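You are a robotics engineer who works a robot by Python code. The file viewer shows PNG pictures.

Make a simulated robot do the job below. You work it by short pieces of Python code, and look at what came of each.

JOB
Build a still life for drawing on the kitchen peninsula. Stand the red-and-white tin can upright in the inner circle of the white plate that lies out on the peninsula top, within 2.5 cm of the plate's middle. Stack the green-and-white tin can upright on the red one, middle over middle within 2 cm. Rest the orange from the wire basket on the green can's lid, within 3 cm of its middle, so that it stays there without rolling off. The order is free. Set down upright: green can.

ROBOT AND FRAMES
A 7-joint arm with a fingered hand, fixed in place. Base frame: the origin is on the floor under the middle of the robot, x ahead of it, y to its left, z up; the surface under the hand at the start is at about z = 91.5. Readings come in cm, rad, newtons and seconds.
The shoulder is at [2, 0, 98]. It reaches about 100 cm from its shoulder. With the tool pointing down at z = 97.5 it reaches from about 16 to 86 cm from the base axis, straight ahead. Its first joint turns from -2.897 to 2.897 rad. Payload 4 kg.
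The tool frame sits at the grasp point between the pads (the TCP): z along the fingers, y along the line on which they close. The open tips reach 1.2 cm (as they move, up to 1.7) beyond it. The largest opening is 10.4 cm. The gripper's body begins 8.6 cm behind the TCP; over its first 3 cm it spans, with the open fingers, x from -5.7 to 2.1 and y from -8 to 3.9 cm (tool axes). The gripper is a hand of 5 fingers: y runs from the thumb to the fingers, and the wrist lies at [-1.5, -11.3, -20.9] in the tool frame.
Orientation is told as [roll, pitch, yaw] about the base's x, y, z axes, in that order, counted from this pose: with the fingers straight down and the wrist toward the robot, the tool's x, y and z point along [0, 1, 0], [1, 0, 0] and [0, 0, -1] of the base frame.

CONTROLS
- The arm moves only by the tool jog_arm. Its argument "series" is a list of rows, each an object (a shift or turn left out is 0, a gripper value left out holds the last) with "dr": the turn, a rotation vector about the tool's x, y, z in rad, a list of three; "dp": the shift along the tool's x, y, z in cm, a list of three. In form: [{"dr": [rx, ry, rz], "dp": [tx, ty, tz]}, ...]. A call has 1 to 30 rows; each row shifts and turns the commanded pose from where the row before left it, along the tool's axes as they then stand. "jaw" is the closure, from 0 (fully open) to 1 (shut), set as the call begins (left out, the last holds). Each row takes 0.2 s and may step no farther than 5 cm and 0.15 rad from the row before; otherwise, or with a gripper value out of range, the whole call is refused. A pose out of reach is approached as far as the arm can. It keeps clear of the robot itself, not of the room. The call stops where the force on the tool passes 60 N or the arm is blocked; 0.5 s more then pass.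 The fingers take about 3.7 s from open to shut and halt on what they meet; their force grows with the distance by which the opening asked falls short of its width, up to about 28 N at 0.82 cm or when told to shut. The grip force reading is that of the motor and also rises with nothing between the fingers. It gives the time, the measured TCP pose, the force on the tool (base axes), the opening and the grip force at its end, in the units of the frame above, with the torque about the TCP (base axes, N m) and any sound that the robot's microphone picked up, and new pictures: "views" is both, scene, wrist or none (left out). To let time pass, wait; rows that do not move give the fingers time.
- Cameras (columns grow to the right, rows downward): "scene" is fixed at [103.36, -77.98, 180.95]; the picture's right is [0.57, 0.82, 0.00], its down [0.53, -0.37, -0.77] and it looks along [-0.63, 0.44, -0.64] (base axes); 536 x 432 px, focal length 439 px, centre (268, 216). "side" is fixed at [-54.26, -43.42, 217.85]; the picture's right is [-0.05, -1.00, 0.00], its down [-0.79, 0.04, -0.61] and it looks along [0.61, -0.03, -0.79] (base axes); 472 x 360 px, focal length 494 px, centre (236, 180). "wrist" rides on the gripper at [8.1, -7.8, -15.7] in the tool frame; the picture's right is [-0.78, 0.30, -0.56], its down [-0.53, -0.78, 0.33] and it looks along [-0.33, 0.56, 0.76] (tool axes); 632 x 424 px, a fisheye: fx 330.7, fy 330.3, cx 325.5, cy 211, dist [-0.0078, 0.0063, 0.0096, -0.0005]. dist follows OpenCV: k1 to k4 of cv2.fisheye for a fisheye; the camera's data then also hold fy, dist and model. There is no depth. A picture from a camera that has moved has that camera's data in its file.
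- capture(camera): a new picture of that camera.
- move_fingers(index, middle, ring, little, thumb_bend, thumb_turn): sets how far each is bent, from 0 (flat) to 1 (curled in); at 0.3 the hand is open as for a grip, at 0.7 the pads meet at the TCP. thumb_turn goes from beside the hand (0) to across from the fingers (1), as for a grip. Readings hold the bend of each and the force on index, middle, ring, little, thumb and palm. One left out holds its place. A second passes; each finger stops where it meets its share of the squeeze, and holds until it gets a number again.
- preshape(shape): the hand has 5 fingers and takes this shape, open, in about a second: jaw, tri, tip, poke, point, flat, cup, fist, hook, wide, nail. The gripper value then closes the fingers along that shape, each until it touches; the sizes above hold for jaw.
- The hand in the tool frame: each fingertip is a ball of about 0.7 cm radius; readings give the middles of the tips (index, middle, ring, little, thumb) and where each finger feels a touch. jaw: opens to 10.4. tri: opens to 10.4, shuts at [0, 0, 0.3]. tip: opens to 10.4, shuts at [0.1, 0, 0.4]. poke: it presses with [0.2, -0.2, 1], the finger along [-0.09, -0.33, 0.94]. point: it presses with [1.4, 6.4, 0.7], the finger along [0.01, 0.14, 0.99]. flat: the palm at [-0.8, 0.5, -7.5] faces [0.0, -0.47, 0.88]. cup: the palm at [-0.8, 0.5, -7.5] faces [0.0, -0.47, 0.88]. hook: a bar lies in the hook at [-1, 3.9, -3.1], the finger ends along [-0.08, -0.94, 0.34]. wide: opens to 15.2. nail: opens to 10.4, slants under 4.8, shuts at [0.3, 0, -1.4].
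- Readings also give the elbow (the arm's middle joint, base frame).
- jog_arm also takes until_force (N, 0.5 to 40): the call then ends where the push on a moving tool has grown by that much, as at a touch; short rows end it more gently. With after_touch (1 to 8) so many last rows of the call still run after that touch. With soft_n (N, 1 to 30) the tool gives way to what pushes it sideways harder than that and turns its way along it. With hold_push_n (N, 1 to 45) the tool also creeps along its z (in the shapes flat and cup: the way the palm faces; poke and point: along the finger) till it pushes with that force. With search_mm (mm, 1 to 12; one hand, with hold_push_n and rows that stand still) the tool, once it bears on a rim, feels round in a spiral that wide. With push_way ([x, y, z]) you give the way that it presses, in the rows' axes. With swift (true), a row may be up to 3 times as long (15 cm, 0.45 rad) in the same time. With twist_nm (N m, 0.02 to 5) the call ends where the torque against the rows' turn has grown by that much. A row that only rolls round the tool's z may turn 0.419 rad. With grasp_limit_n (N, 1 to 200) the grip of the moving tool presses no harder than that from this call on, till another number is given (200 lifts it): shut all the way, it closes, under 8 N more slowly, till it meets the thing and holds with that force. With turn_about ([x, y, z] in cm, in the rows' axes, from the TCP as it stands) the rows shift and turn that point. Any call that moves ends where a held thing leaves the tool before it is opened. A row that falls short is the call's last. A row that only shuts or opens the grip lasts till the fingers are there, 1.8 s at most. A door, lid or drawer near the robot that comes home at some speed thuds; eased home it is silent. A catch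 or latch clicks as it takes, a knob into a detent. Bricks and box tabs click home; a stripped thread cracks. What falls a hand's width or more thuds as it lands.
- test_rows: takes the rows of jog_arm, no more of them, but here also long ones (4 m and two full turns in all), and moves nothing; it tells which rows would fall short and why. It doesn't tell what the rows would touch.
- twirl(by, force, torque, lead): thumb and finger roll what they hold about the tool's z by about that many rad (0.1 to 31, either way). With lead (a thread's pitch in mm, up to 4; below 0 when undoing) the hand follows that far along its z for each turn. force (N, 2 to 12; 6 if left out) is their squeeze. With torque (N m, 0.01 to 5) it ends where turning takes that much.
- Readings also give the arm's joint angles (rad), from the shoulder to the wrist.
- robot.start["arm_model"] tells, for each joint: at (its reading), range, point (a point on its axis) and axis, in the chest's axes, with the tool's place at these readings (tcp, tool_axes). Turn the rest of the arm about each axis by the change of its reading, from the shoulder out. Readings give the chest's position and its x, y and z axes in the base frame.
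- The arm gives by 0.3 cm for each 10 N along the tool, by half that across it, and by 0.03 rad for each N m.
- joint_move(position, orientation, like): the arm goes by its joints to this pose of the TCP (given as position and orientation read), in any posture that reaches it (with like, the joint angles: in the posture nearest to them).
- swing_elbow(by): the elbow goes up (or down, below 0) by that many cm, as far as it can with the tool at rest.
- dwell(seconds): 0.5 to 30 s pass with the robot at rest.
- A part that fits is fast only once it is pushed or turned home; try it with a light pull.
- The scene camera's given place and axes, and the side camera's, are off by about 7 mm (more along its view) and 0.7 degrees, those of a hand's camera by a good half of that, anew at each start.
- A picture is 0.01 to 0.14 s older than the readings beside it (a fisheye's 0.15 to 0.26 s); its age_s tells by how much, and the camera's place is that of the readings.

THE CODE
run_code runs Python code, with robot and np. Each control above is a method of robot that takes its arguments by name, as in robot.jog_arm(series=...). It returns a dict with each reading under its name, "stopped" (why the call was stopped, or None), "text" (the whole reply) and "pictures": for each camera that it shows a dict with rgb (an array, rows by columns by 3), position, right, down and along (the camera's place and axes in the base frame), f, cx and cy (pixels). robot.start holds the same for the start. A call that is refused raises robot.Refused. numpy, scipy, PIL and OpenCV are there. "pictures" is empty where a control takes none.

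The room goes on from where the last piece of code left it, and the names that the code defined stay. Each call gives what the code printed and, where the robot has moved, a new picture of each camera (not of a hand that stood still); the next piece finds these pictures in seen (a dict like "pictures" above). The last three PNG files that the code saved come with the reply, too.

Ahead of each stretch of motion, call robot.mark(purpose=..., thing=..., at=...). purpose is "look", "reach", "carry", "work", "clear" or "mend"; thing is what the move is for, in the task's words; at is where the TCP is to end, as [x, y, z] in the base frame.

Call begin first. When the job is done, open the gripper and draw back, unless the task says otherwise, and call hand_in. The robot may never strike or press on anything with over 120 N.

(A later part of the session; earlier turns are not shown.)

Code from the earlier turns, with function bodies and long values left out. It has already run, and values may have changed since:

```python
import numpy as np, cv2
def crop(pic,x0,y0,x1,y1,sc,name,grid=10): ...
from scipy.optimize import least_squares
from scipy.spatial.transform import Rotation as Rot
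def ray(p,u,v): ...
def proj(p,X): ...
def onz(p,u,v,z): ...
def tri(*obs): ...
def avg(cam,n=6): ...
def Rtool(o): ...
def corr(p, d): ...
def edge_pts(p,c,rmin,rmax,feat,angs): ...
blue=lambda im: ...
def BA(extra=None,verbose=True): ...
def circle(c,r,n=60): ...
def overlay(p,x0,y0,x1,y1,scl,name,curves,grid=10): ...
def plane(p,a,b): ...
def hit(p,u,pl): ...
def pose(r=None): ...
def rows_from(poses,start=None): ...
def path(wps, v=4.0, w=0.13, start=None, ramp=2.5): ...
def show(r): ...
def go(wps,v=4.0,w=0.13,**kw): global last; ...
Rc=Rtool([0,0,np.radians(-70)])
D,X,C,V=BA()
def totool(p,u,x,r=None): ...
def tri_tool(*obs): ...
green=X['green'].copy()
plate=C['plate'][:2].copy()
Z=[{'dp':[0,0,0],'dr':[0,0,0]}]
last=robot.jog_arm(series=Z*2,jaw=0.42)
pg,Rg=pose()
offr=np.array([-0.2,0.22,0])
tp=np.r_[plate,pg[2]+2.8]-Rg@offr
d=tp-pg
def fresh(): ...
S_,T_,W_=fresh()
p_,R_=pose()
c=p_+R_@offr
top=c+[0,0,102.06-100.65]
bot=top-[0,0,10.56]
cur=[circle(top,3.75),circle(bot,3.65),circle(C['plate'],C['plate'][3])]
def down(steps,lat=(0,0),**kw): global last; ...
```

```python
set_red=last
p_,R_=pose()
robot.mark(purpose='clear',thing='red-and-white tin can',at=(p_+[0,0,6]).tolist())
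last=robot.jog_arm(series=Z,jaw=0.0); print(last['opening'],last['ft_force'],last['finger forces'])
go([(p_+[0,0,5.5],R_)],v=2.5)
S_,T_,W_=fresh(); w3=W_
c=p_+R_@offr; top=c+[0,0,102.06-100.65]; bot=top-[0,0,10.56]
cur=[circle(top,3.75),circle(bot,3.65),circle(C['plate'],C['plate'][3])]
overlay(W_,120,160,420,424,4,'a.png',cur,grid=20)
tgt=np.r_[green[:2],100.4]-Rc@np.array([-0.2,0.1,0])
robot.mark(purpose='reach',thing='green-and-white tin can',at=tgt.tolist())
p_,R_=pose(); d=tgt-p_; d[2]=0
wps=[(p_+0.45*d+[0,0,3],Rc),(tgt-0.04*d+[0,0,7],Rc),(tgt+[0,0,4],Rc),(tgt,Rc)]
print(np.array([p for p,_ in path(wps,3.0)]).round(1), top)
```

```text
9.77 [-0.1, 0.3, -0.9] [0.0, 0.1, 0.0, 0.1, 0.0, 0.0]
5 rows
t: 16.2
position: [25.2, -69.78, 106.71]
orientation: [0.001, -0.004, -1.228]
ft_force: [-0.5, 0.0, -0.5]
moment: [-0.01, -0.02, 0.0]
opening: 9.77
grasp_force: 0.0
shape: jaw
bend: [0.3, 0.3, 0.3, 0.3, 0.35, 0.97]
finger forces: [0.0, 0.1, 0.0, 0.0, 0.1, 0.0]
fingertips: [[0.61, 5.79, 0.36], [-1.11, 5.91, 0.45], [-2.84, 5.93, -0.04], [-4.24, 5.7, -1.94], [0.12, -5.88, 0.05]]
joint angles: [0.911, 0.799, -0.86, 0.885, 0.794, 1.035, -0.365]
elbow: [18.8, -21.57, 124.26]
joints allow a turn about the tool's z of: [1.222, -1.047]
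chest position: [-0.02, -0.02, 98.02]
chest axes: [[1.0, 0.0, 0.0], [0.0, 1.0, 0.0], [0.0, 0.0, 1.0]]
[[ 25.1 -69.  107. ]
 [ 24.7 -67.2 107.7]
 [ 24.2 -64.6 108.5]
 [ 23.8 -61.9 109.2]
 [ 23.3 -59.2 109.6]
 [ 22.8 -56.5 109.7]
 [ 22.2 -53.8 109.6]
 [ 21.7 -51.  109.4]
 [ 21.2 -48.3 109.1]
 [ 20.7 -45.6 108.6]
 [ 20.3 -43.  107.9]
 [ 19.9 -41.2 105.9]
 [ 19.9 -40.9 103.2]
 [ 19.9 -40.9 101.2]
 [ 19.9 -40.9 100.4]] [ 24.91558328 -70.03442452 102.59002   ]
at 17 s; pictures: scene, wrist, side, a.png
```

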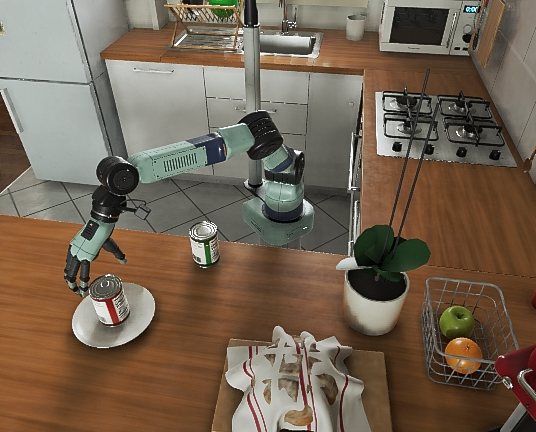

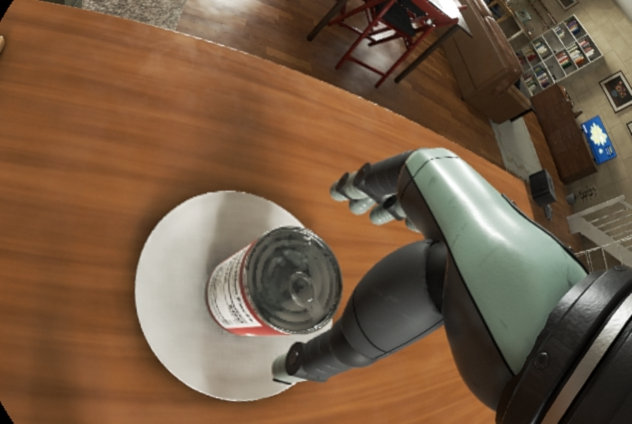

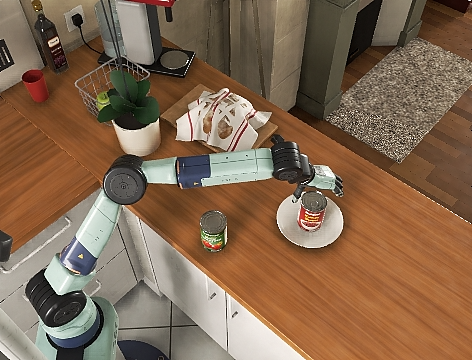

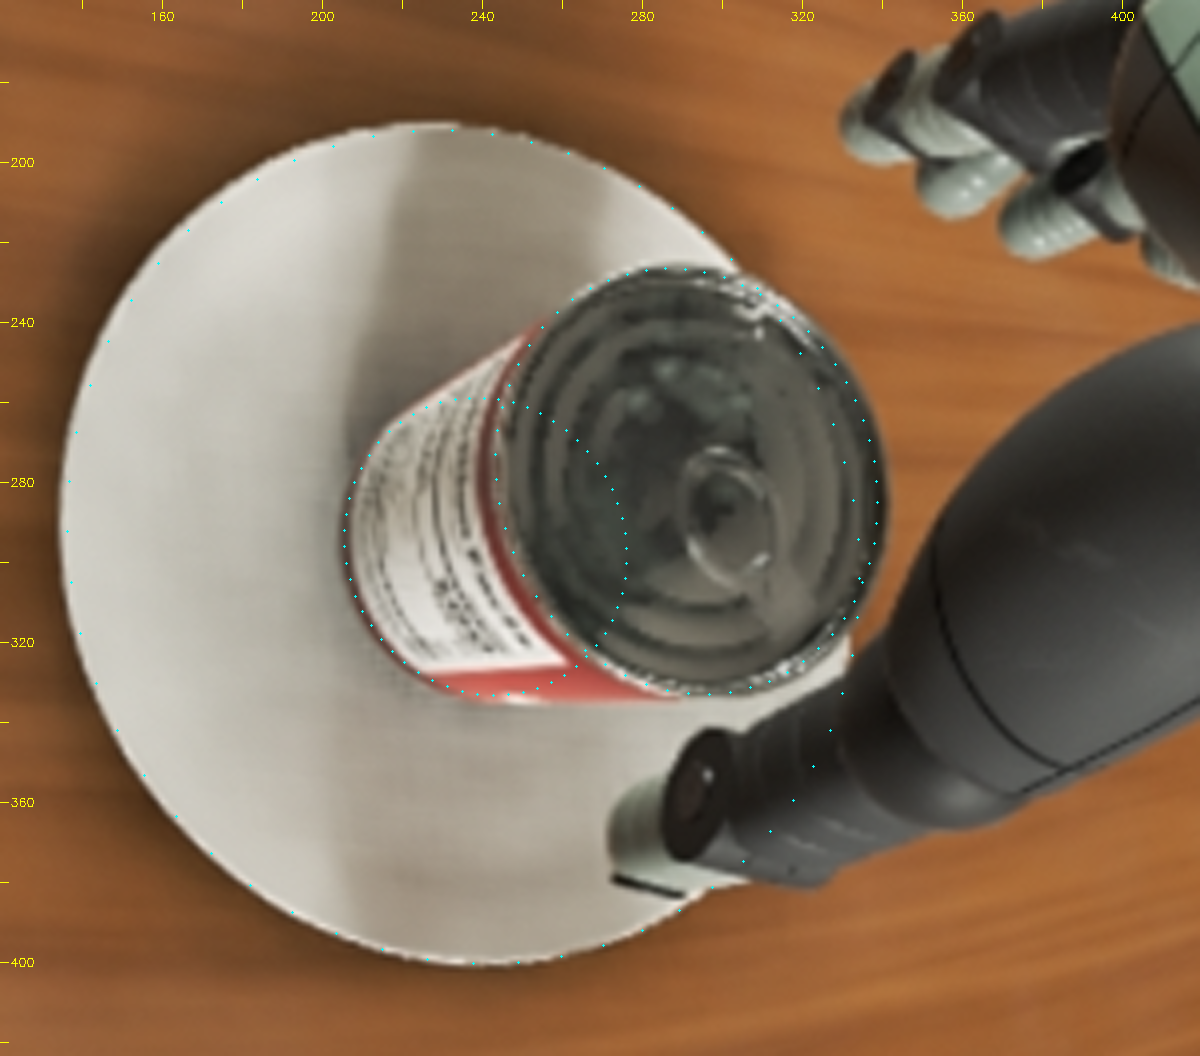

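```python
go(wps,v=3.0)
if not last['stopped'] and max(last['finger forces'])<1:
    last=robot.jog_arm(series=Z*2,jaw=0.42); print(last['text'])
```

```text
15 rows
t: 22.8
position: [19.5, -40.85, 100.31]
orientation: [0.001, 0.0, -1.22]
ft_force: [0.1, 0.2, -0.3]
moment: [0.04, -0.02, -0.02]
opening: 9.8
grasp_force: 0.1
shape: jaw
bend: [0.3, 0.3, 0.3, 0.3, 0.35, 0.97]
finger forces: [0.2, 0.1, 0.0, 0.0, 0.0, 0.1]
fingertips: [[0.64, 5.82, 0.34], [-1.11, 5.91, 0.45], [-2.84, 5.93, -0.04], [-4.24, 5.7, -1.94], [0.12, -5.88, 0.05]]
joint angles: [0.002, -0.127, -1.114, 2.018, -0.298, 0.55, 0.274]
elbow: [-2.66, -0.01, 135.68]
joints allow a turn about the tool's z of: [3.142, -0.349]
chest position: [-0.02, -0.02, 98.02]
chest axes: [[1.0, 0.0, 0.0], [0.0, 1.0, 0.0], [0.0, 0.0, 1.0]]
t: 24.7
position: [19.48, -40.82, 100.27]
orientation: [0.0, 0.003, -1.22]
ft_force: [-0.5, -0.6, -0.2]
mean force: [-0.06, -0.01, -0.11]
moment: [0.07, 0.07, -0.03]
opening: 6.31
grasp_force: 10.3
shape: jaw
bend: [0.4, 0.42, 0.46, 0.45, 0.51, 1.0]
finger forces: [10.5, 4.3, 0.0, 0.1, 14.5, 0.0]
fingertips: [[0.62, 4.6, 0.4], [-1.14, 4.37, 0.38], [-2.71, 3.9, -0.01], [-4.31, 4.1, -1.2], [-0.03, -3.68, 0.34]]
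touch: [[0.61, 4.19, 0.4], [-0.96, 3.94, 0.37], -, -, [0.07, -3.22, 0.31]]
joint angles: [0.0, -0.126, -1.115, 2.018, -0.297, 0.553, 0.272]
elbow: [-2.66, -0.01, 135.68]
joints allow a turn about the tool's z of: [3.142, -0.349]
chest position: [-0.02, -0.02, 98.02]
chest axes: [[1.0, 0.0, 0.0], [0.0, 1.0, 0.0], [0.0, 0.0, 1.0]]
at 25 s; pictures: scene, wrist, side
```

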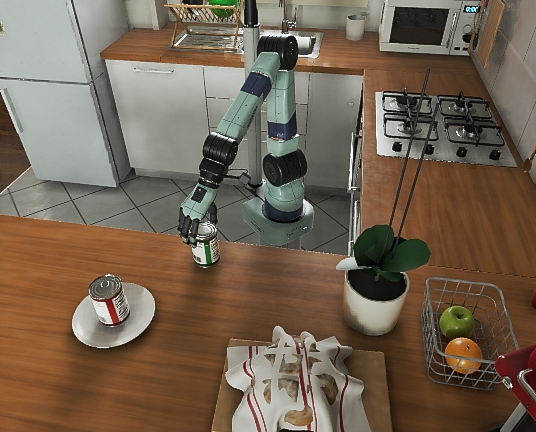

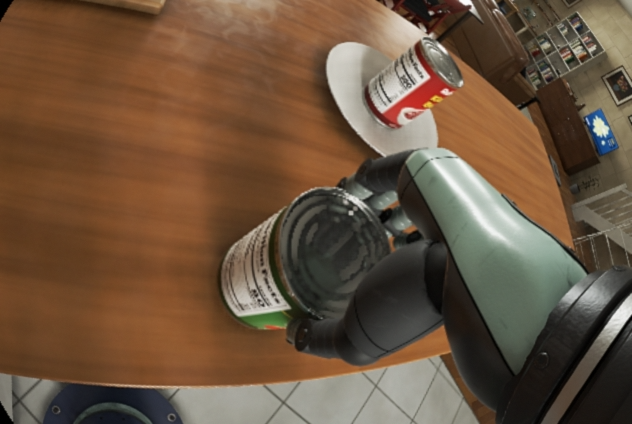

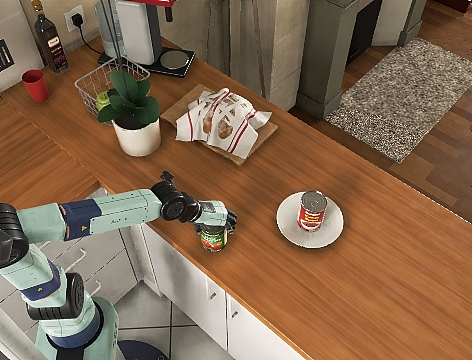

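```python
g_green=last
S_,T_,W_=fresh(); S4,T4,W4=S_,T_,W_
top=np.array([24.85,-69.95,102.85]); bot=np.array([24.85,-69.95,92.05])
gt=np.array([*green[:2],102.3]); gb=np.array([*green[:2],91.5])
cur=[circle(top,3.7),circle(bot,3.65),circle(C['plate'],C['plate'][3]),circle(gt,3.7),circle(gb,3.65)]
overlay(W_,200,20,480,350,3.5,'a.png',cur,grid=20);overlay(S_,60,250,170,360,8,'b.png',cur);overlay(T_,265,170,355,260,9,'c.png',cur)
```

```text
at 25 s; pictures: a.png, b.png, c.png
```

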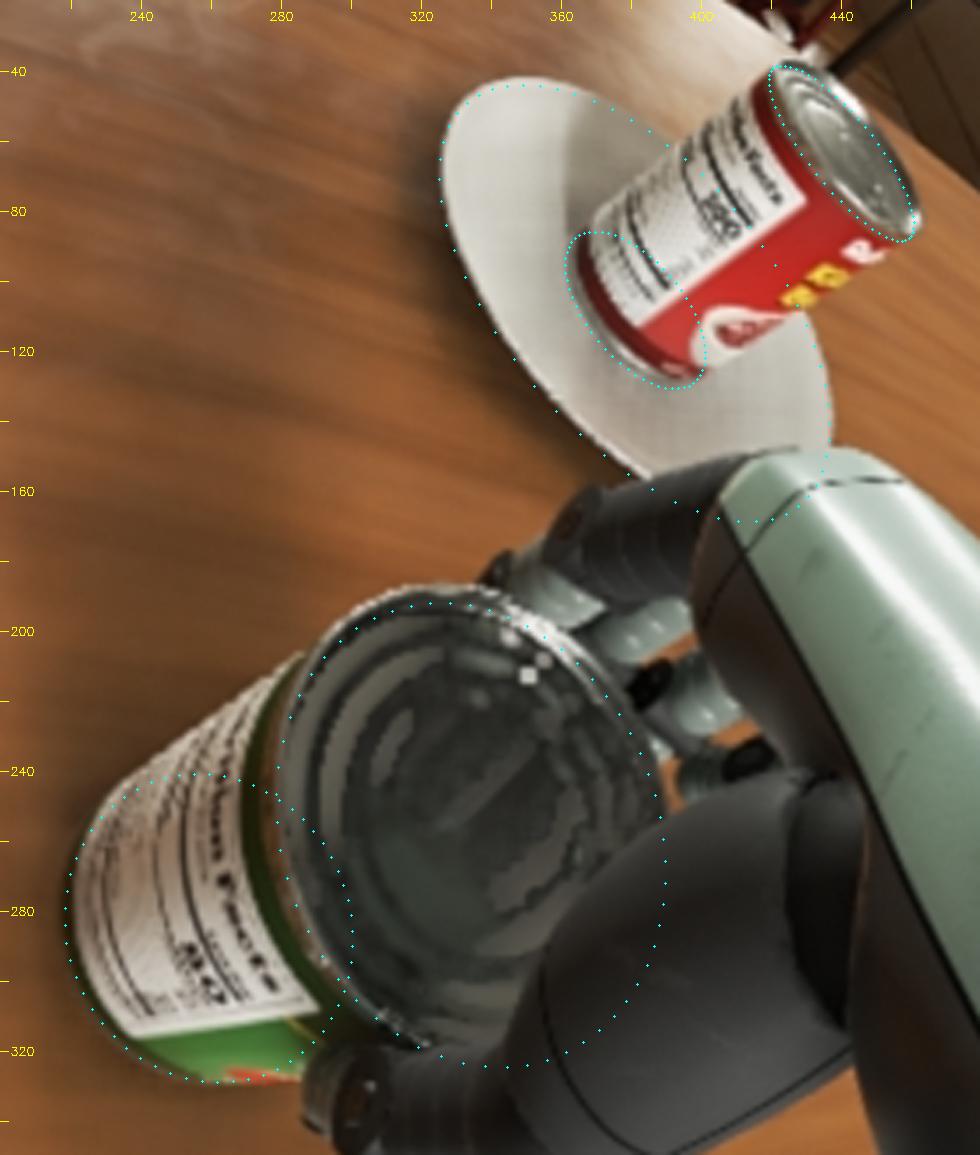

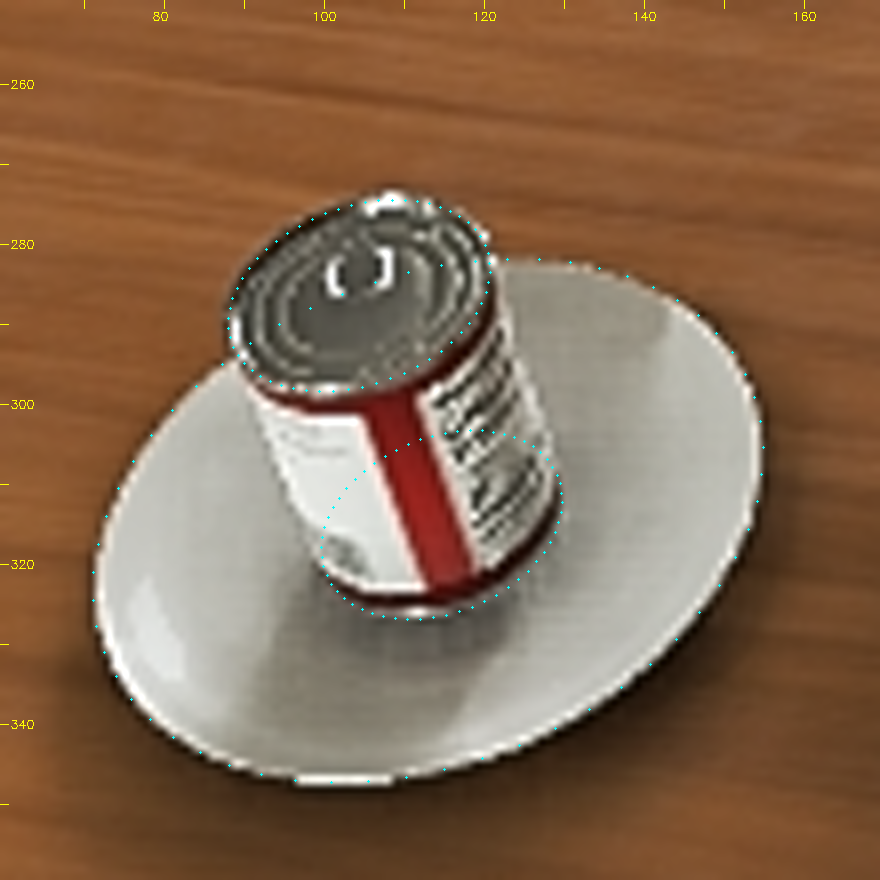

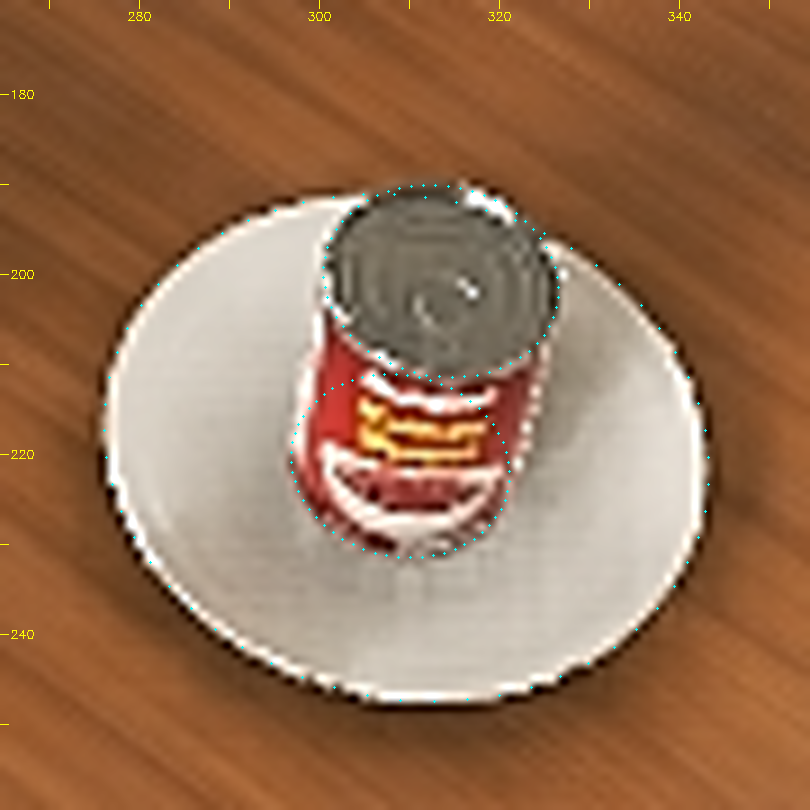

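```python
redtop=np.array([24.85,-69.98,102.85])
pg,Rg=pose(); offg=np.array([0.0,0.42,0])
tp=np.r_[redtop[:2],113.8]-Rg@offg
robot.mark(purpose='carry',thing='green-and-white tin can',at=[float(tp[0]),float(tp[1]),111.6])
last=robot.jog_arm(series=Z,jaw=0.46); print(last['opening'],last['grasp_force'],last['finger forces'],last.get('touch'))
if last['finger forces'][4]>17:
    d=tp-pg; d[2]=0
    go([(pg+[0,0,4]+0.02*d,Rg),(pg+[0,0,15]+0.45*d,Rg),(pg+[0,0,16.5]+0.75*d,Rg),(tp+[0,0,1.5]-0.03*d,Rg),(tp,Rg)],v=3.2);
```

```text
6.19 24.7 [17.5, 7.8, 0.0, 0.0, 26.0, 0.0] [[0.66, 4.18, 0.37], [-0.85, 4.06, 0.32], None, None, [-0.11, -3.2, 0.32]]
15 rows
t: 29.1
position: [24.96, -69.46, 113.82]
orientation: [0.0, 0.0, -1.219]
ft_force: [0.2, 0.0, -4.6]
moment: [0.02, 0.04, -0.03]
opening: 6.1
grasp_force: 20.9
shape: jaw
bend: [0.41, 0.45, 0.47, 0.47, 0.5, 1.0]
finger forces: [14.1, 3.3, 0.0, 0.0, 17.8, 0.1]
fingertips: [[0.65, 4.46, 0.43], [-1.2, 4.03, 0.41], [-2.83, 3.75, 0.01], [-4.3, 3.88, -1.18], [-0.03, -3.49, 0.32]]
touch: [[0.73, 4.13, 0.37], [-0.79, 3.52, 0.44], -, -, [0.13, -3.07, 0.29]]
joint angles: [0.988, 0.815, -0.915, 0.641, 0.827, 1.241, -0.29]
elbow: [17.27, -23.01, 123.72]
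joints allow a turn about the tool's z of: [1.047, -0.698]
chest position: [-0.02, -0.03, 98.02]
chest axes: [[1.0, 0.0, 0.0], [0.0, 1.0, 0.0001], [0.0, -0.0001, 1.0]]
at 29 s; pictures: scene, wrist, side
```

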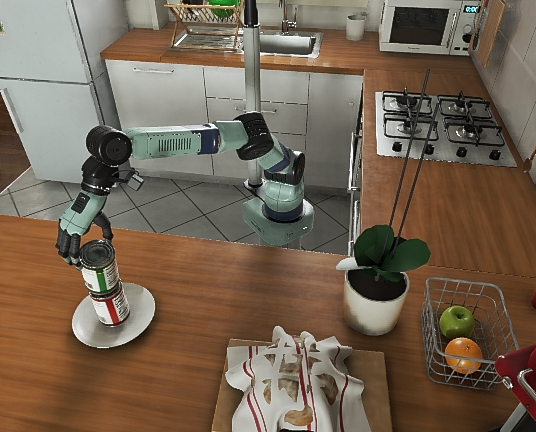

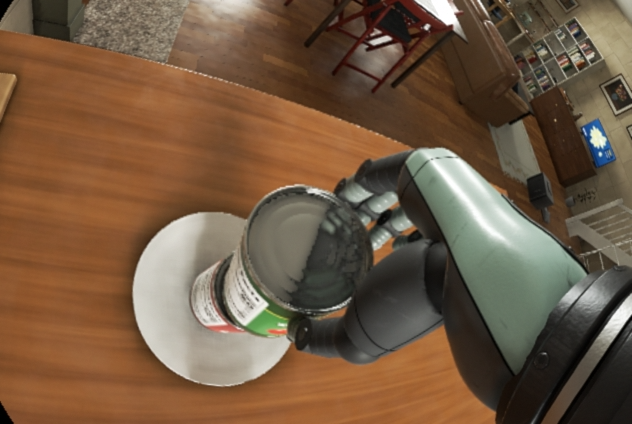

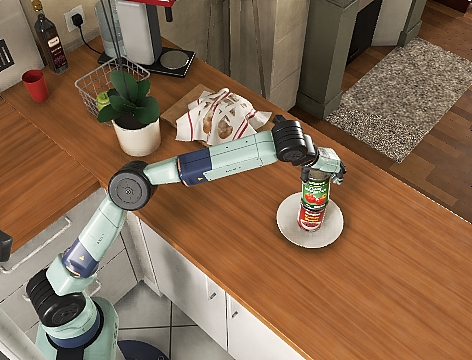

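```python
S_,T_,W_=corr(seen['scene'],D[0]),corr(seen['side'],D[1]),corr(seen['wrist'],D[2])
p_,R_=pose(); c=p_+R_@np.array([0.8,0.45,0]); gt=c+[0,0,102.3-100.27]; gb=gt-[0,0,10.8]
cur=[circle(redtop,3.7),circle(redtop-[0,0,10.8],3.65),circle(gt,3.7),circle(gb,3.65)]
print(gt,gb)
overlay(W_,180,170,400,360,5,'a.png',cur,grid=10);overlay(S_,60,225,150,335,9,'b.png',cur);overlay(T_,280,150,355,245,10,'c.png',cur)
```

```text
[ 25.8660673  -69.60677212 115.85      ] [ 25.8660673  -69.60677212 105.05      ]
at 29 s; pictures: a.png, b.png, c.png
```

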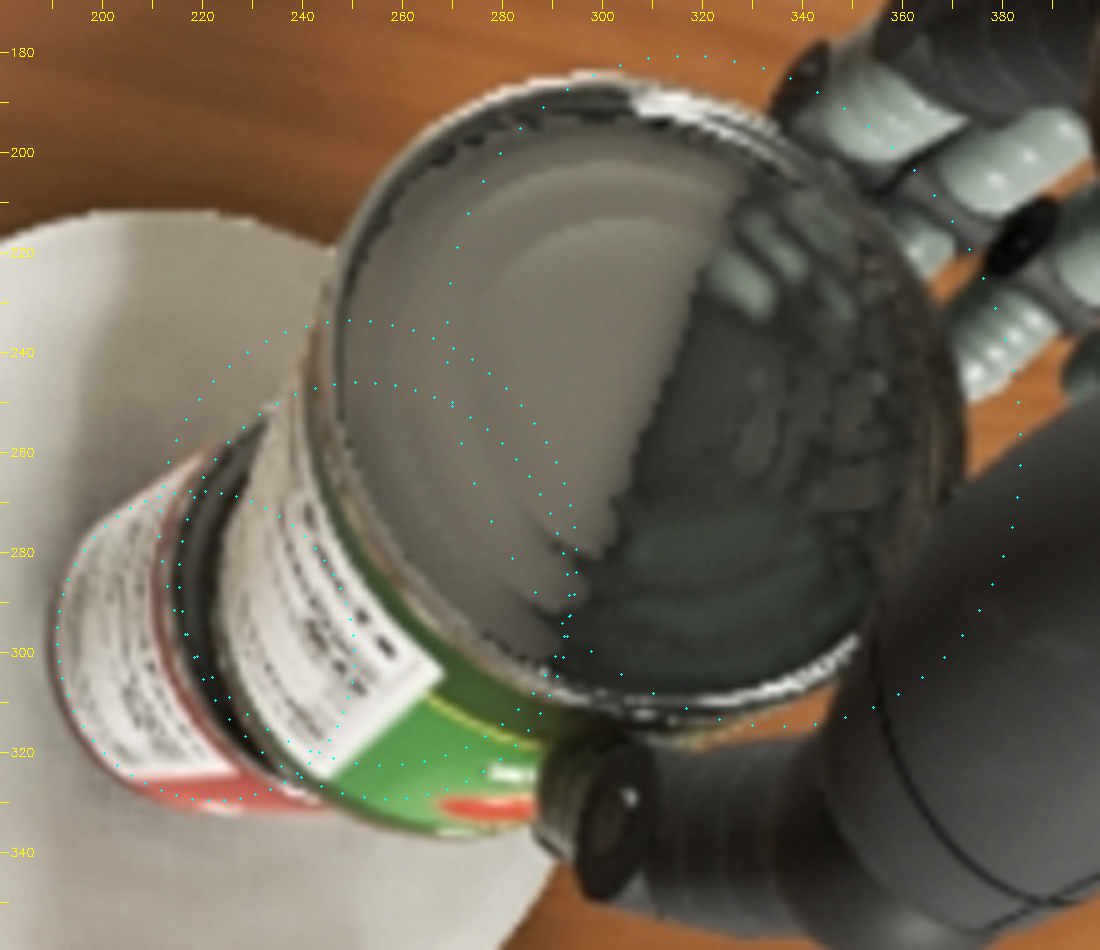

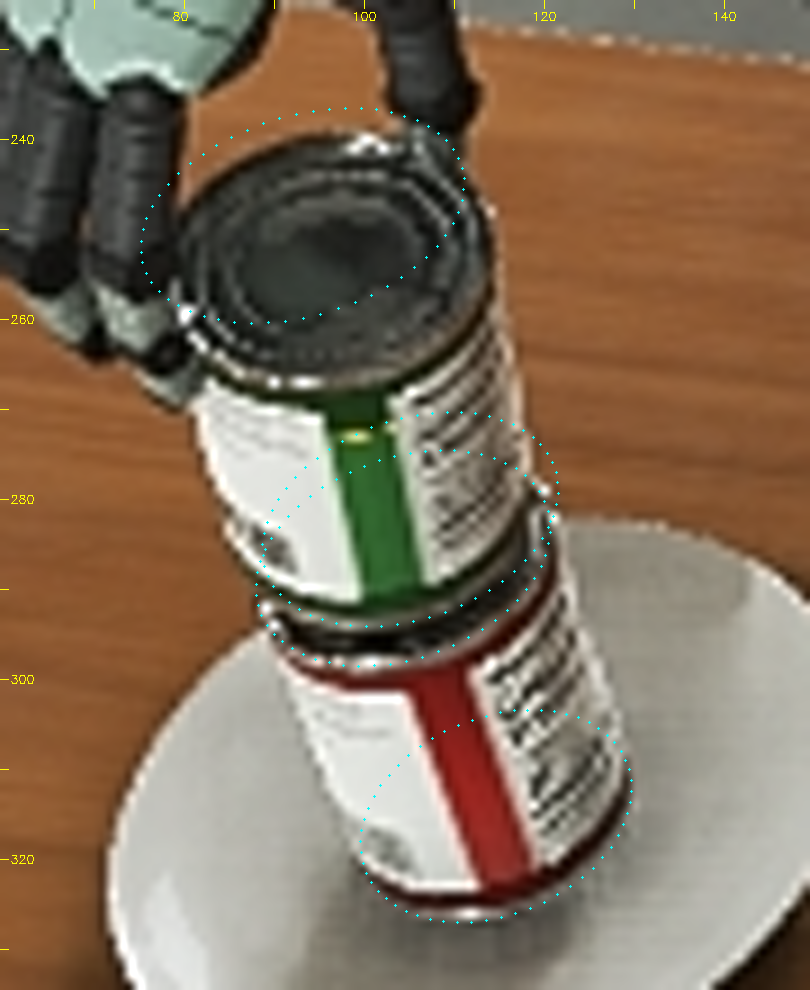

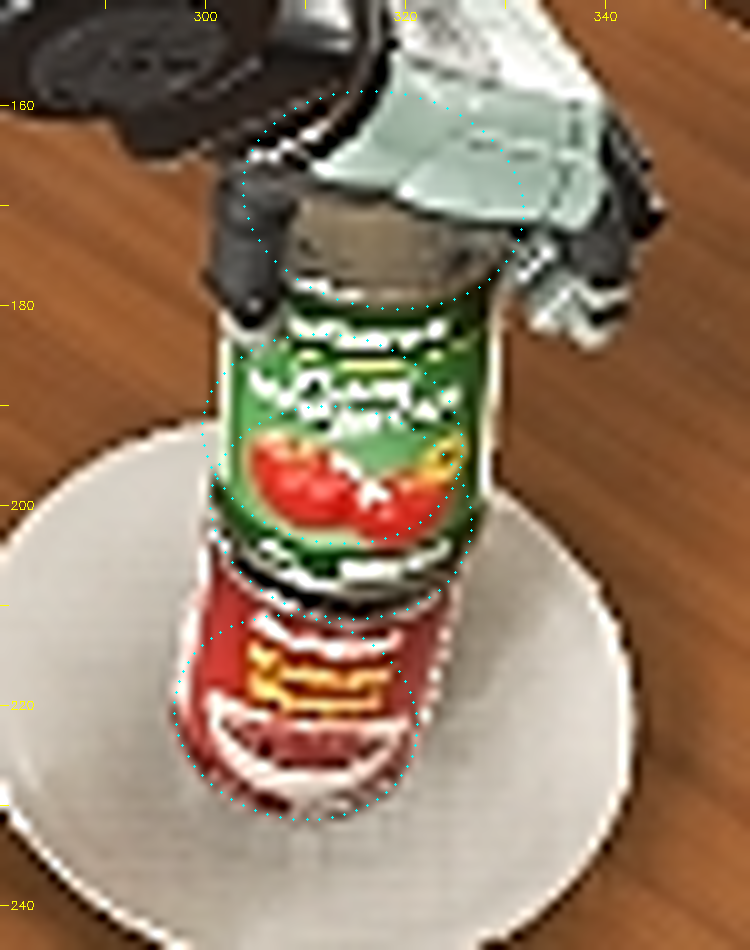

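```python
def ring(c,ax,r,n=360):
    u=np.cross(ax,[0,1,0]);u/=np.linalg.norm(u);v=np.cross(ax,u);a=np.linspace(0,2*np.pi,n)[:,None]
    return c+r*(np.cos(a)*u+np.sin(a)*v)
def seg_d(q,U):
    A=q[:-1];B=q[1:];out=[]
    for u in np.array(U,float):
        t=np.clip(((u-A)*(B-A)).sum(1)/((B-A)**2).sum(1),0,1);d=np.linalg.norm(A+t[:,None]*(B-A)-u,axis=1);i=d.argmin()
        e=B[i]-A[i];w=u-A[i]; out.append(d[i]*np.sign(e[0]*w[1]-e[1]*w[0]))
    return np.array(out)
def fitcan(tops,bots,c0,H=10.8):
    def un(x):
        ax=np.r_[x[3:5],1];ax/=np.linalg.norm(ax);return x[:3],ax
    def res(x):
        c,ax=un(x);r=[]
        for p,U in tops: r+=list(seg_d(proj(p,ring(c+ax*H/2,ax,3.72)),U)/(3 if p.get('model') else 1))
        for p,U in bots: r+=list(seg_d(proj(p,ring(c-ax*H/2,ax,3.68)),U)/(3 if p.get('model') else 1))
        return r
    o=least_squares(res,np.r_[c0,0,0],loss='soft_l1'); c,ax=un(o.x); print('rms',np.sqrt(np.mean(np.square(o.fun))),'c',c.round(2),'ax',ax.round(3),'tilt',np.degrees(np.arccos(ax[2])))
    return c,ax
tops=[(W_,[(297,183.5),(320,187),(340,196),(360,217),(372,255),(340,307),(315,315),(290,312),(262,292),(245,265),(243,240),(252,212),(270,191)]),
(S_,[(79,255),(84,245.5),(97,239.2),(108,241),(114,251),(110,261),(100,267),(90,268),(82,263.5)]),(T_,[(308,177.5),(317,180.5),(327,177.5)])]
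bots=[(S_,[(84.5,283),(90,291),(100,294),(110,290.5),(117,282)]),(T_,[(301,202),(306,207),(314,209),(322,207),(327,202)]),(W_,[(222.5,285),(227,310),(240,327),(265,337),(227,262)])]
c,ax=fitcan(tops,bots,[25.8,-69.6,110])
print('tool c',R_.T@(c-p_),'tool ax',R_.T@ax,'top',R_.T@(c+ax*5.4-p_),'bottom',c-ax*5.4,'lowest',ring(c-ax*5.4,ax,3.68)[:,2].min())
cur=[ring(c+ax*5.4,ax,3.72,60),ring(c-ax*5.4,ax,3.68,60)]
overlay(W_,180,170,400,360,5,'a.png',cur,grid=10);overlay(S_,60,225,150,335,9,'b.png',cur);overlay(T_,280,150,355,245,10,'c.png',cur)
```

```text
rms 0.8575337339554174 c [ 25.34 -69.58 109.47] ax [0.212 0.058 0.975] tilt 12.710616431609312
tool c [0.31285029 0.24526    4.34512398] tool ax [ 0.21919363  0.01913153 -0.97549379] top [ 1.49649589  0.34857027 -0.9225425 ] bottom [ 24.19145004 -69.89331877 104.20720955] lowest 103.39751950933429
at 29 s; pictures: a.png, b.png, c.png
```

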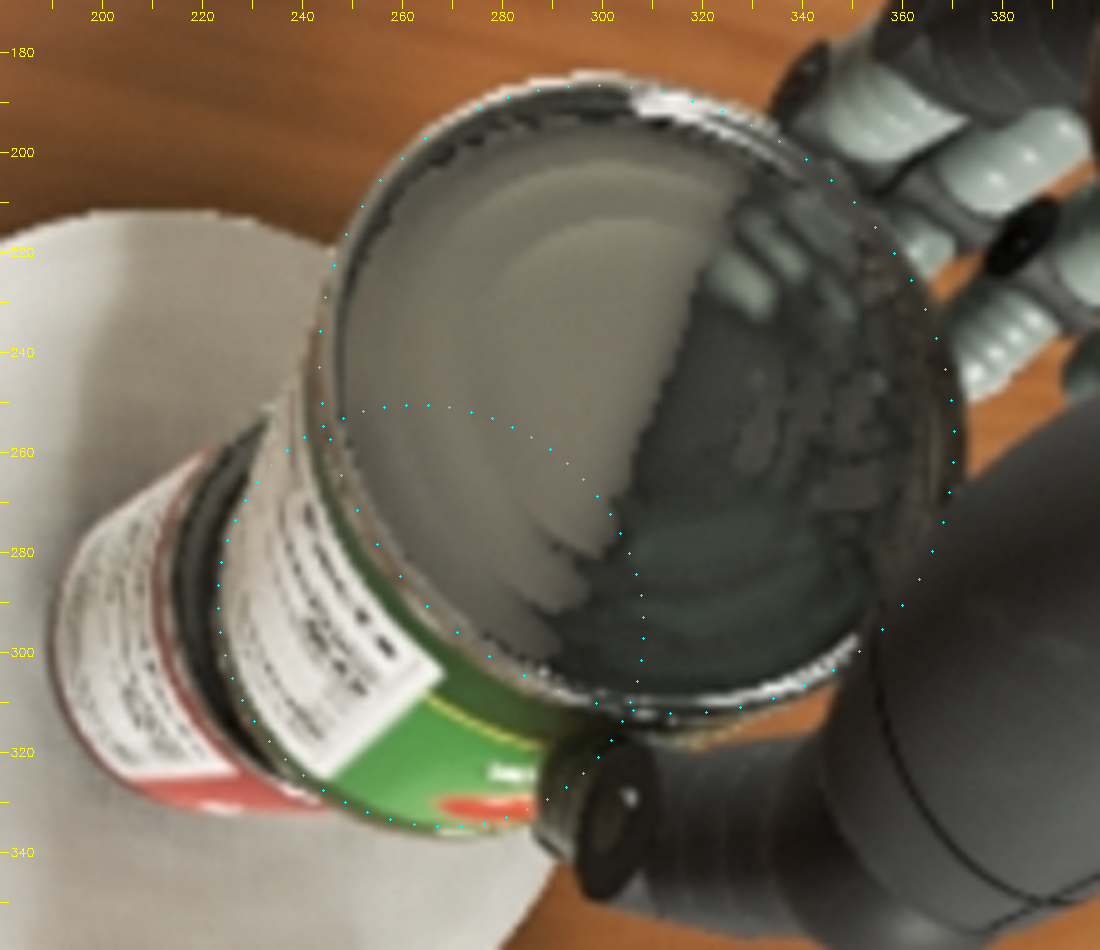

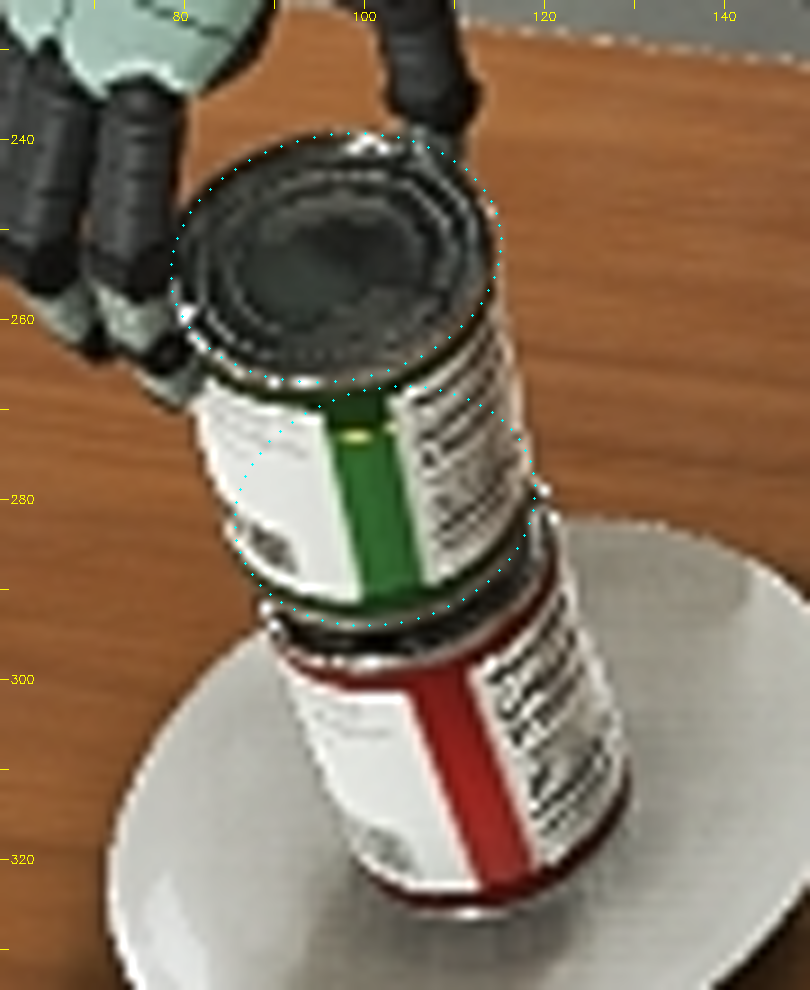

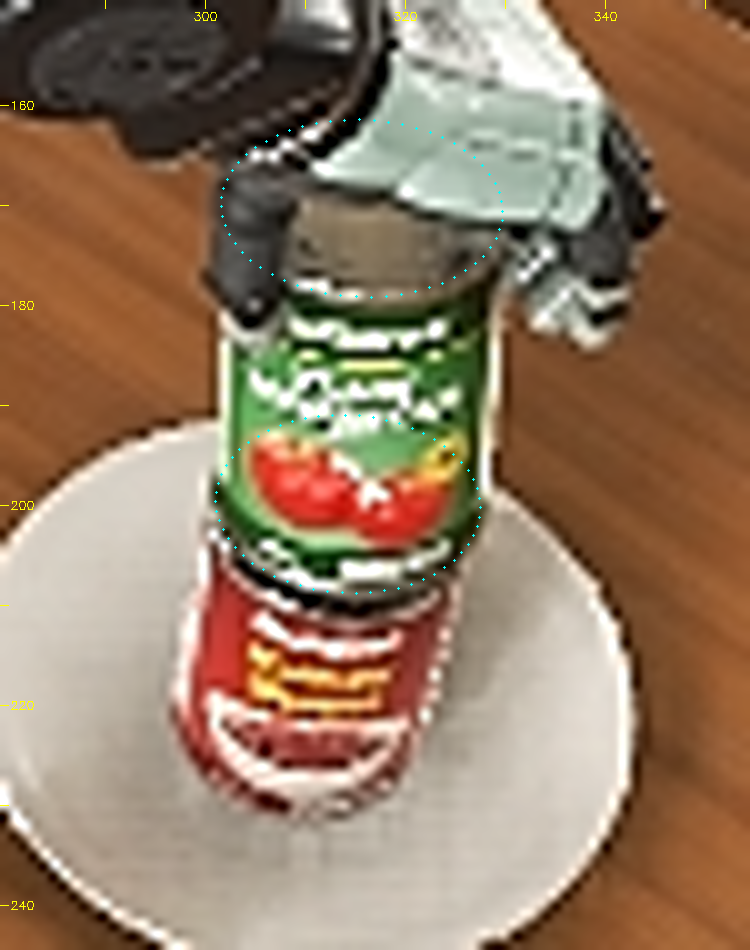

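```python
rg=ring(c-ax*5.4,ax,3.68); edge=rg[rg[:,2].argmin()]; edge_t=R_.T@(edge-p_); ax_t=R_.T@ax; c_t=R_.T@(c-p_)
rv=np.cross(ax,[0,0,1]); rv=rv/np.linalg.norm(rv)*np.arccos(ax[2])
def rightrows():
    p,R=pose(); e=p+R@edge_t; ps=[]
    for k in (0.08,0.22,0.39,0.56,0.72,0.85,0.95,1.0):
        Q=Rot.from_rotvec(rv*k).as_matrix(); ps.append((e+Q@(p-e),Q@R))
    return ps
ps=rightrows(); print(edge,ps[-1][0]); tt=robot.test_rows(series=rows_from(ps))['text']; print(tt)
if tt.startswith('every row'):
    robot.mark(purpose='carry',thing='green-and-white tin can',at=(ps[-1][0]+[0.5,0,-0.6]).tolist())
    down([0.1,0.15]+[0.13]*7,lat=(0.5,-0.08),until_force=1.5)
    if last['ft_force'][2]<1 and last['finger forces'][4]>5:
        last=robot.jog_arm(series=rows_from(rightrows())); print(last['text'])
```

```text
[ 27.6607471  -68.97094142 103.39751951] [ 22.81134588 -70.0424972  112.96289398]
every row is in reach
fingertips at the last pose, as now bent (base frame): [[25.0, -74.1, 113.0], [23.2, -74.3, 112.6], [21.6, -74.6, 112.6], [20.0, -75.3, 113.4], [21.7, -66.8, 112.8]]
t: 30.9
position: [25.37, -69.64, 113.47]
orientation: [-0.002, 0.0, -1.219]
ft_force: [0.6, 0.7, -3.5]
moment: [0.02, 0.0, 0.0]
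opening: 5.97
grasp_force: 16.5
shape: jaw
bend: [0.41, 0.45, 0.48, 0.49, 0.51, 1.0]
finger forces: [12.4, 2.7, 0.0, 0.0, 15.4, 0.0]
fingertips: [[0.65, 4.46, 0.43], [-1.24, 3.88, 0.27], [-2.66, 3.56, -0.02], [-4.2, 3.75, -1.23], [0.07, -3.59, 0.35]]
touch: [[0.74, 4.11, 0.41], [-0.81, 3.45, 0.41], -, -, [0.14, -3.09, 0.28]]
joint angles: [0.981, 0.82, -0.913, 0.642, 0.822, 1.23, -0.284]
elbow: [17.46, -23.21, 123.52]
joints allow a turn about the tool's z of: [1.047, -0.698]
chest position: [-0.02, -0.03, 98.02]
chest axes: [[1.0, 0.0, 0.0], [0.0, 1.0, 0.0001], [0.0, -0.0001, 1.0]]
stopped in row 6: the force on the tool changed by as much as was asked; the commanded pose now lies on the row's line, as far along as the tool got
t: 32.8
position: [23.33, -70.16, 112.59]
orientation: [0.219, -0.018, -1.22]
ft_force: [-0.9, 0.5, -5.3]
moment: [0.0, 0.03, 0.02]
opening: 6.05
grasp_force: 14.3
shape: jaw
bend: [0.41, 0.45, 0.48, 0.49, 0.51, 1.0]
finger forces: [10.4, 3.0, 0.0, 0.0, 13.3, 0.0]
fingertips: [[0.65, 4.46, 0.43], [-1.15, 4.02, 0.45], [-2.66, 3.56, -0.02], [-4.2, 3.75, -1.23], [0.07, -3.59, 0.35]]
touch: [[0.68, 4.11, 0.39], [-0.82, 3.51, 0.38], -, -, [0.12, -3.11, 0.29]]
joint angles: [1.098, 0.796, -0.794, 0.703, 0.969, 1.227, -0.328]
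elbow: [14.38, -24.31, 124.52]
joints allow a turn about the tool's z of: [1.047, -0.698]
chest position: [-0.02, -0.03, 98.02]
chest axes: [[1.0, 0.0, 0.0], [0.0, 1.0, 0.0001], [0.0, -0.0001, 1.0]]
at 33 s; pictures: scene, wrist, side
```

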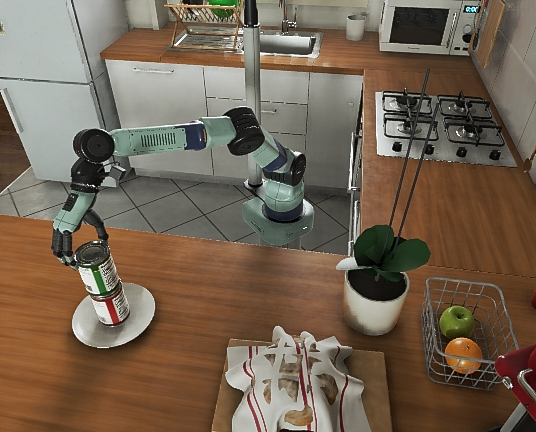

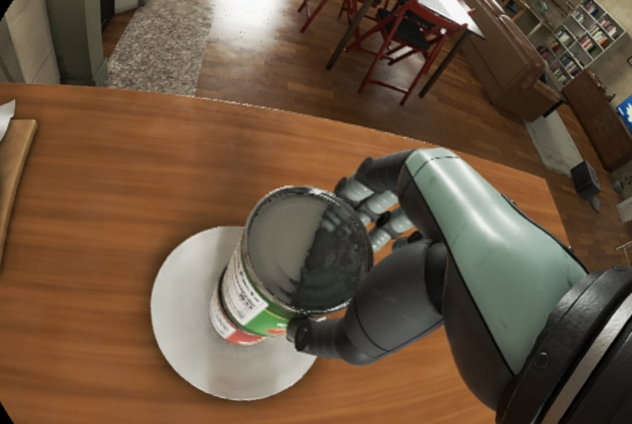

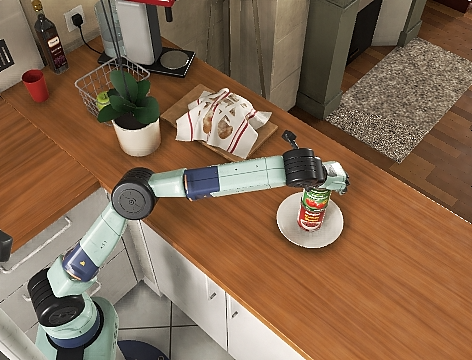

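```python
S_,T_,W_=corr(seen['scene'],D[0]),corr(seen['side'],D[1]),corr(seen['wrist'],D[2])
p_,R_=pose(); c=p_+R_@c_t; ax=R_@ax_t; print(c,ax,c-5.4*ax)
cur=[ring(c+ax*5.4,ax,3.72,60),ring(c-ax*5.4,ax,3.68,60),circle(redtop-[0,0,10.8],3.65)]
overlay(W_,180,170,400,360,5,'a.png',cur,grid=10);overlay(S_,60,225,150,335,9,'b.png',cur);overlay(T_,280,150,355,245,10,'c.png',cur)
```

```text
[ 24.61336669 -70.0314869  108.42171685] [ 2.29438917e-03 -3.66604687e-04  9.99997301e-01] [ 24.60097699 -70.02950724 103.02173142]
at 33 s; pictures: a.png, b.png, c.png
```

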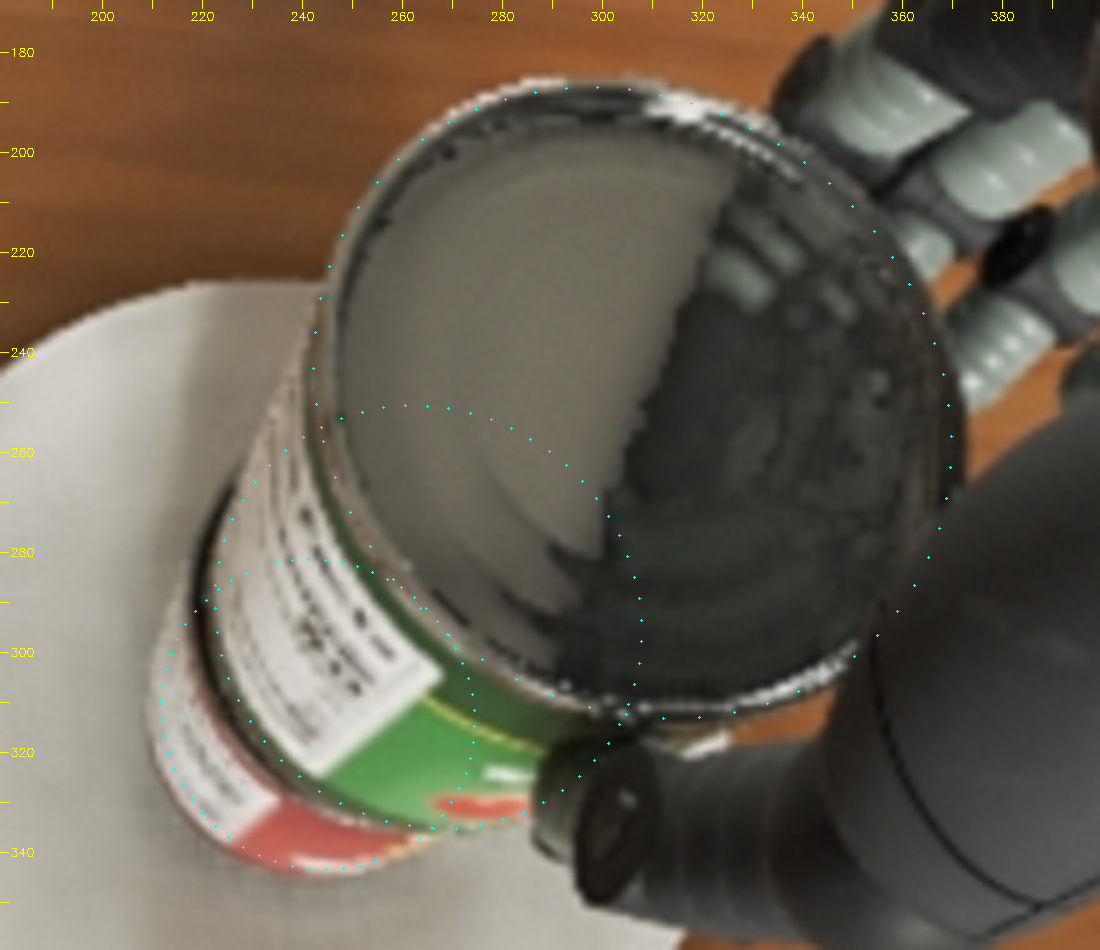

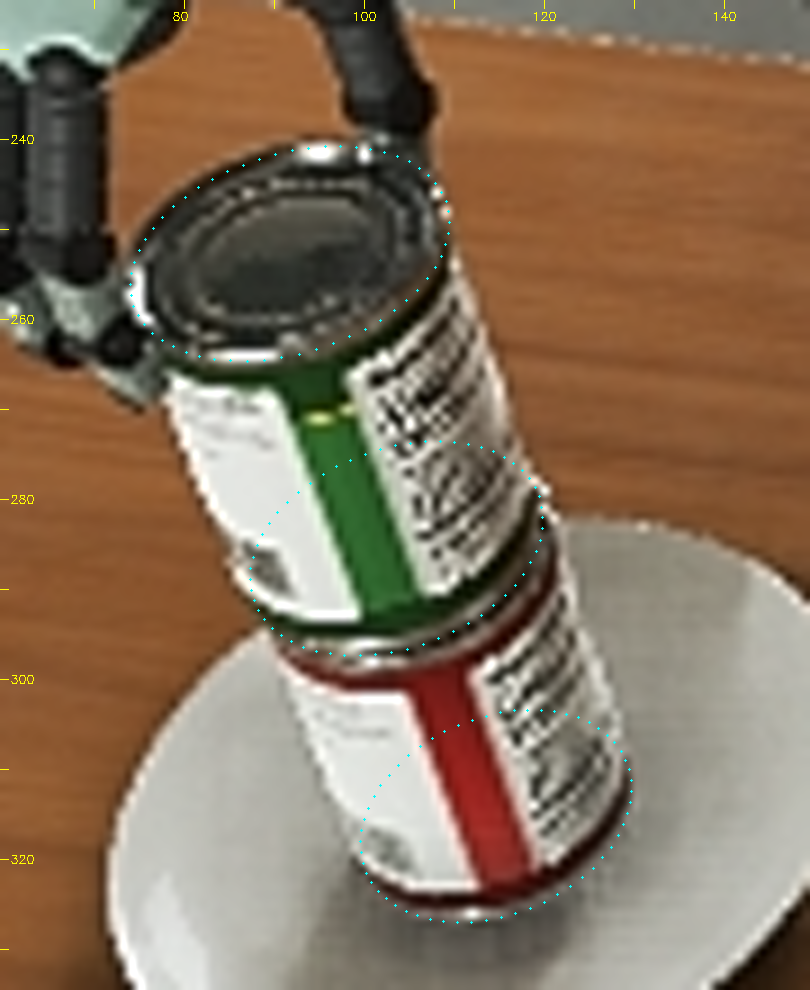

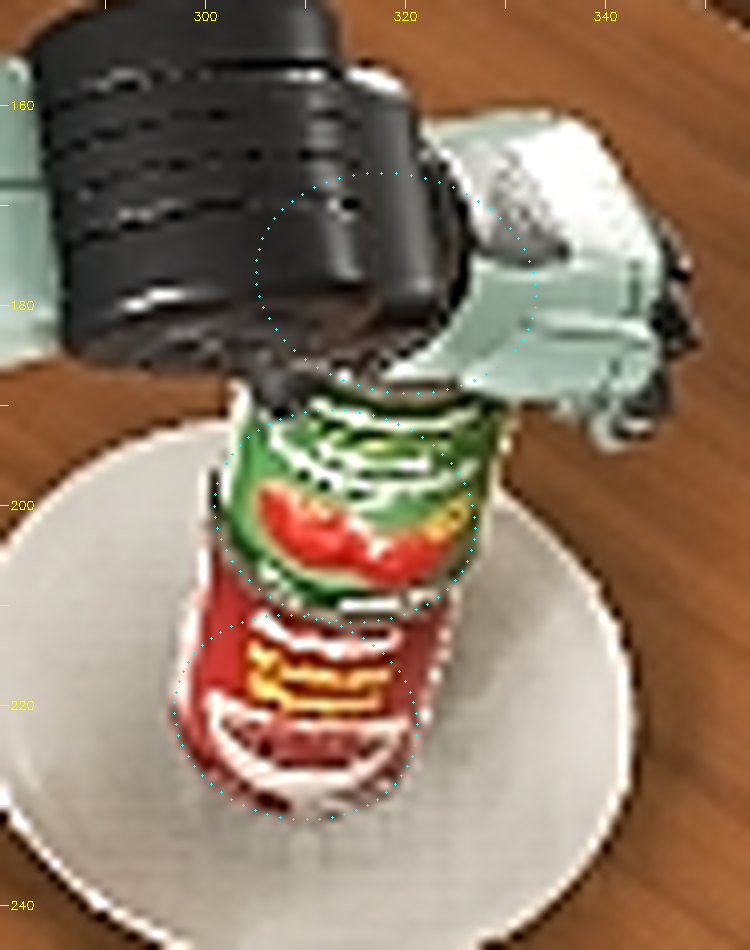

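```python
down([0.02,0.06]+[0.12]*8,lat=(0.2,0.2),until_force=3)
S_,T_,W_=fresh()
cur=[circle(redtop+[0,0,10.8],3.72),circle(redtop,3.7),circle(redtop-[0,0,10.8],3.65)]
overlay(S_,60,225,150,335,9,'b.png',cur)
```

```text
t: 34.3
position: [23.49, -70.05, 112.68]
orientation: [0.219, -0.018, -1.22]
ft_force: [-0.5, -0.1, -2.0]
moment: [-0.01, 0.01, -0.02]
opening: 6.06
grasp_force: 15.0
shape: jaw
bend: [0.41, 0.45, 0.48, 0.49, 0.51, 1.0]
finger forces: [10.9, 3.1, 0.0, 0.0, 13.6, 0.0]
fingertips: [[0.65, 4.46, 0.43], [-1.15, 4.02, 0.45], [-2.66, 3.56, -0.02], [-4.2, 3.75, -1.23], [0.07, -3.59, 0.35]]
touch: [[0.66, 4.15, 0.5], [-0.84, 3.49, 0.44], -, -, [0.09, -3.08, 0.26]]
joint angles: [1.089, 0.789, -0.796, 0.716, 0.965, 1.222, -0.328]
elbow: [14.47, -23.96, 125.01]
joints allow a turn about the tool's z of: [1.047, -0.698]
chest position: [-0.02, -0.03, 98.02]
chest axes: [[1.0, 0.0, 0.0], [0.0, 1.0, 0.0001], [0.0, -0.0001, 1.0]]
stopped in row 5: the force on the tool changed by as much as was asked; the commanded pose now lies on the row's line, as far along as the tool got
at 34 s; pictures: scene, wrist, side, b.png
```

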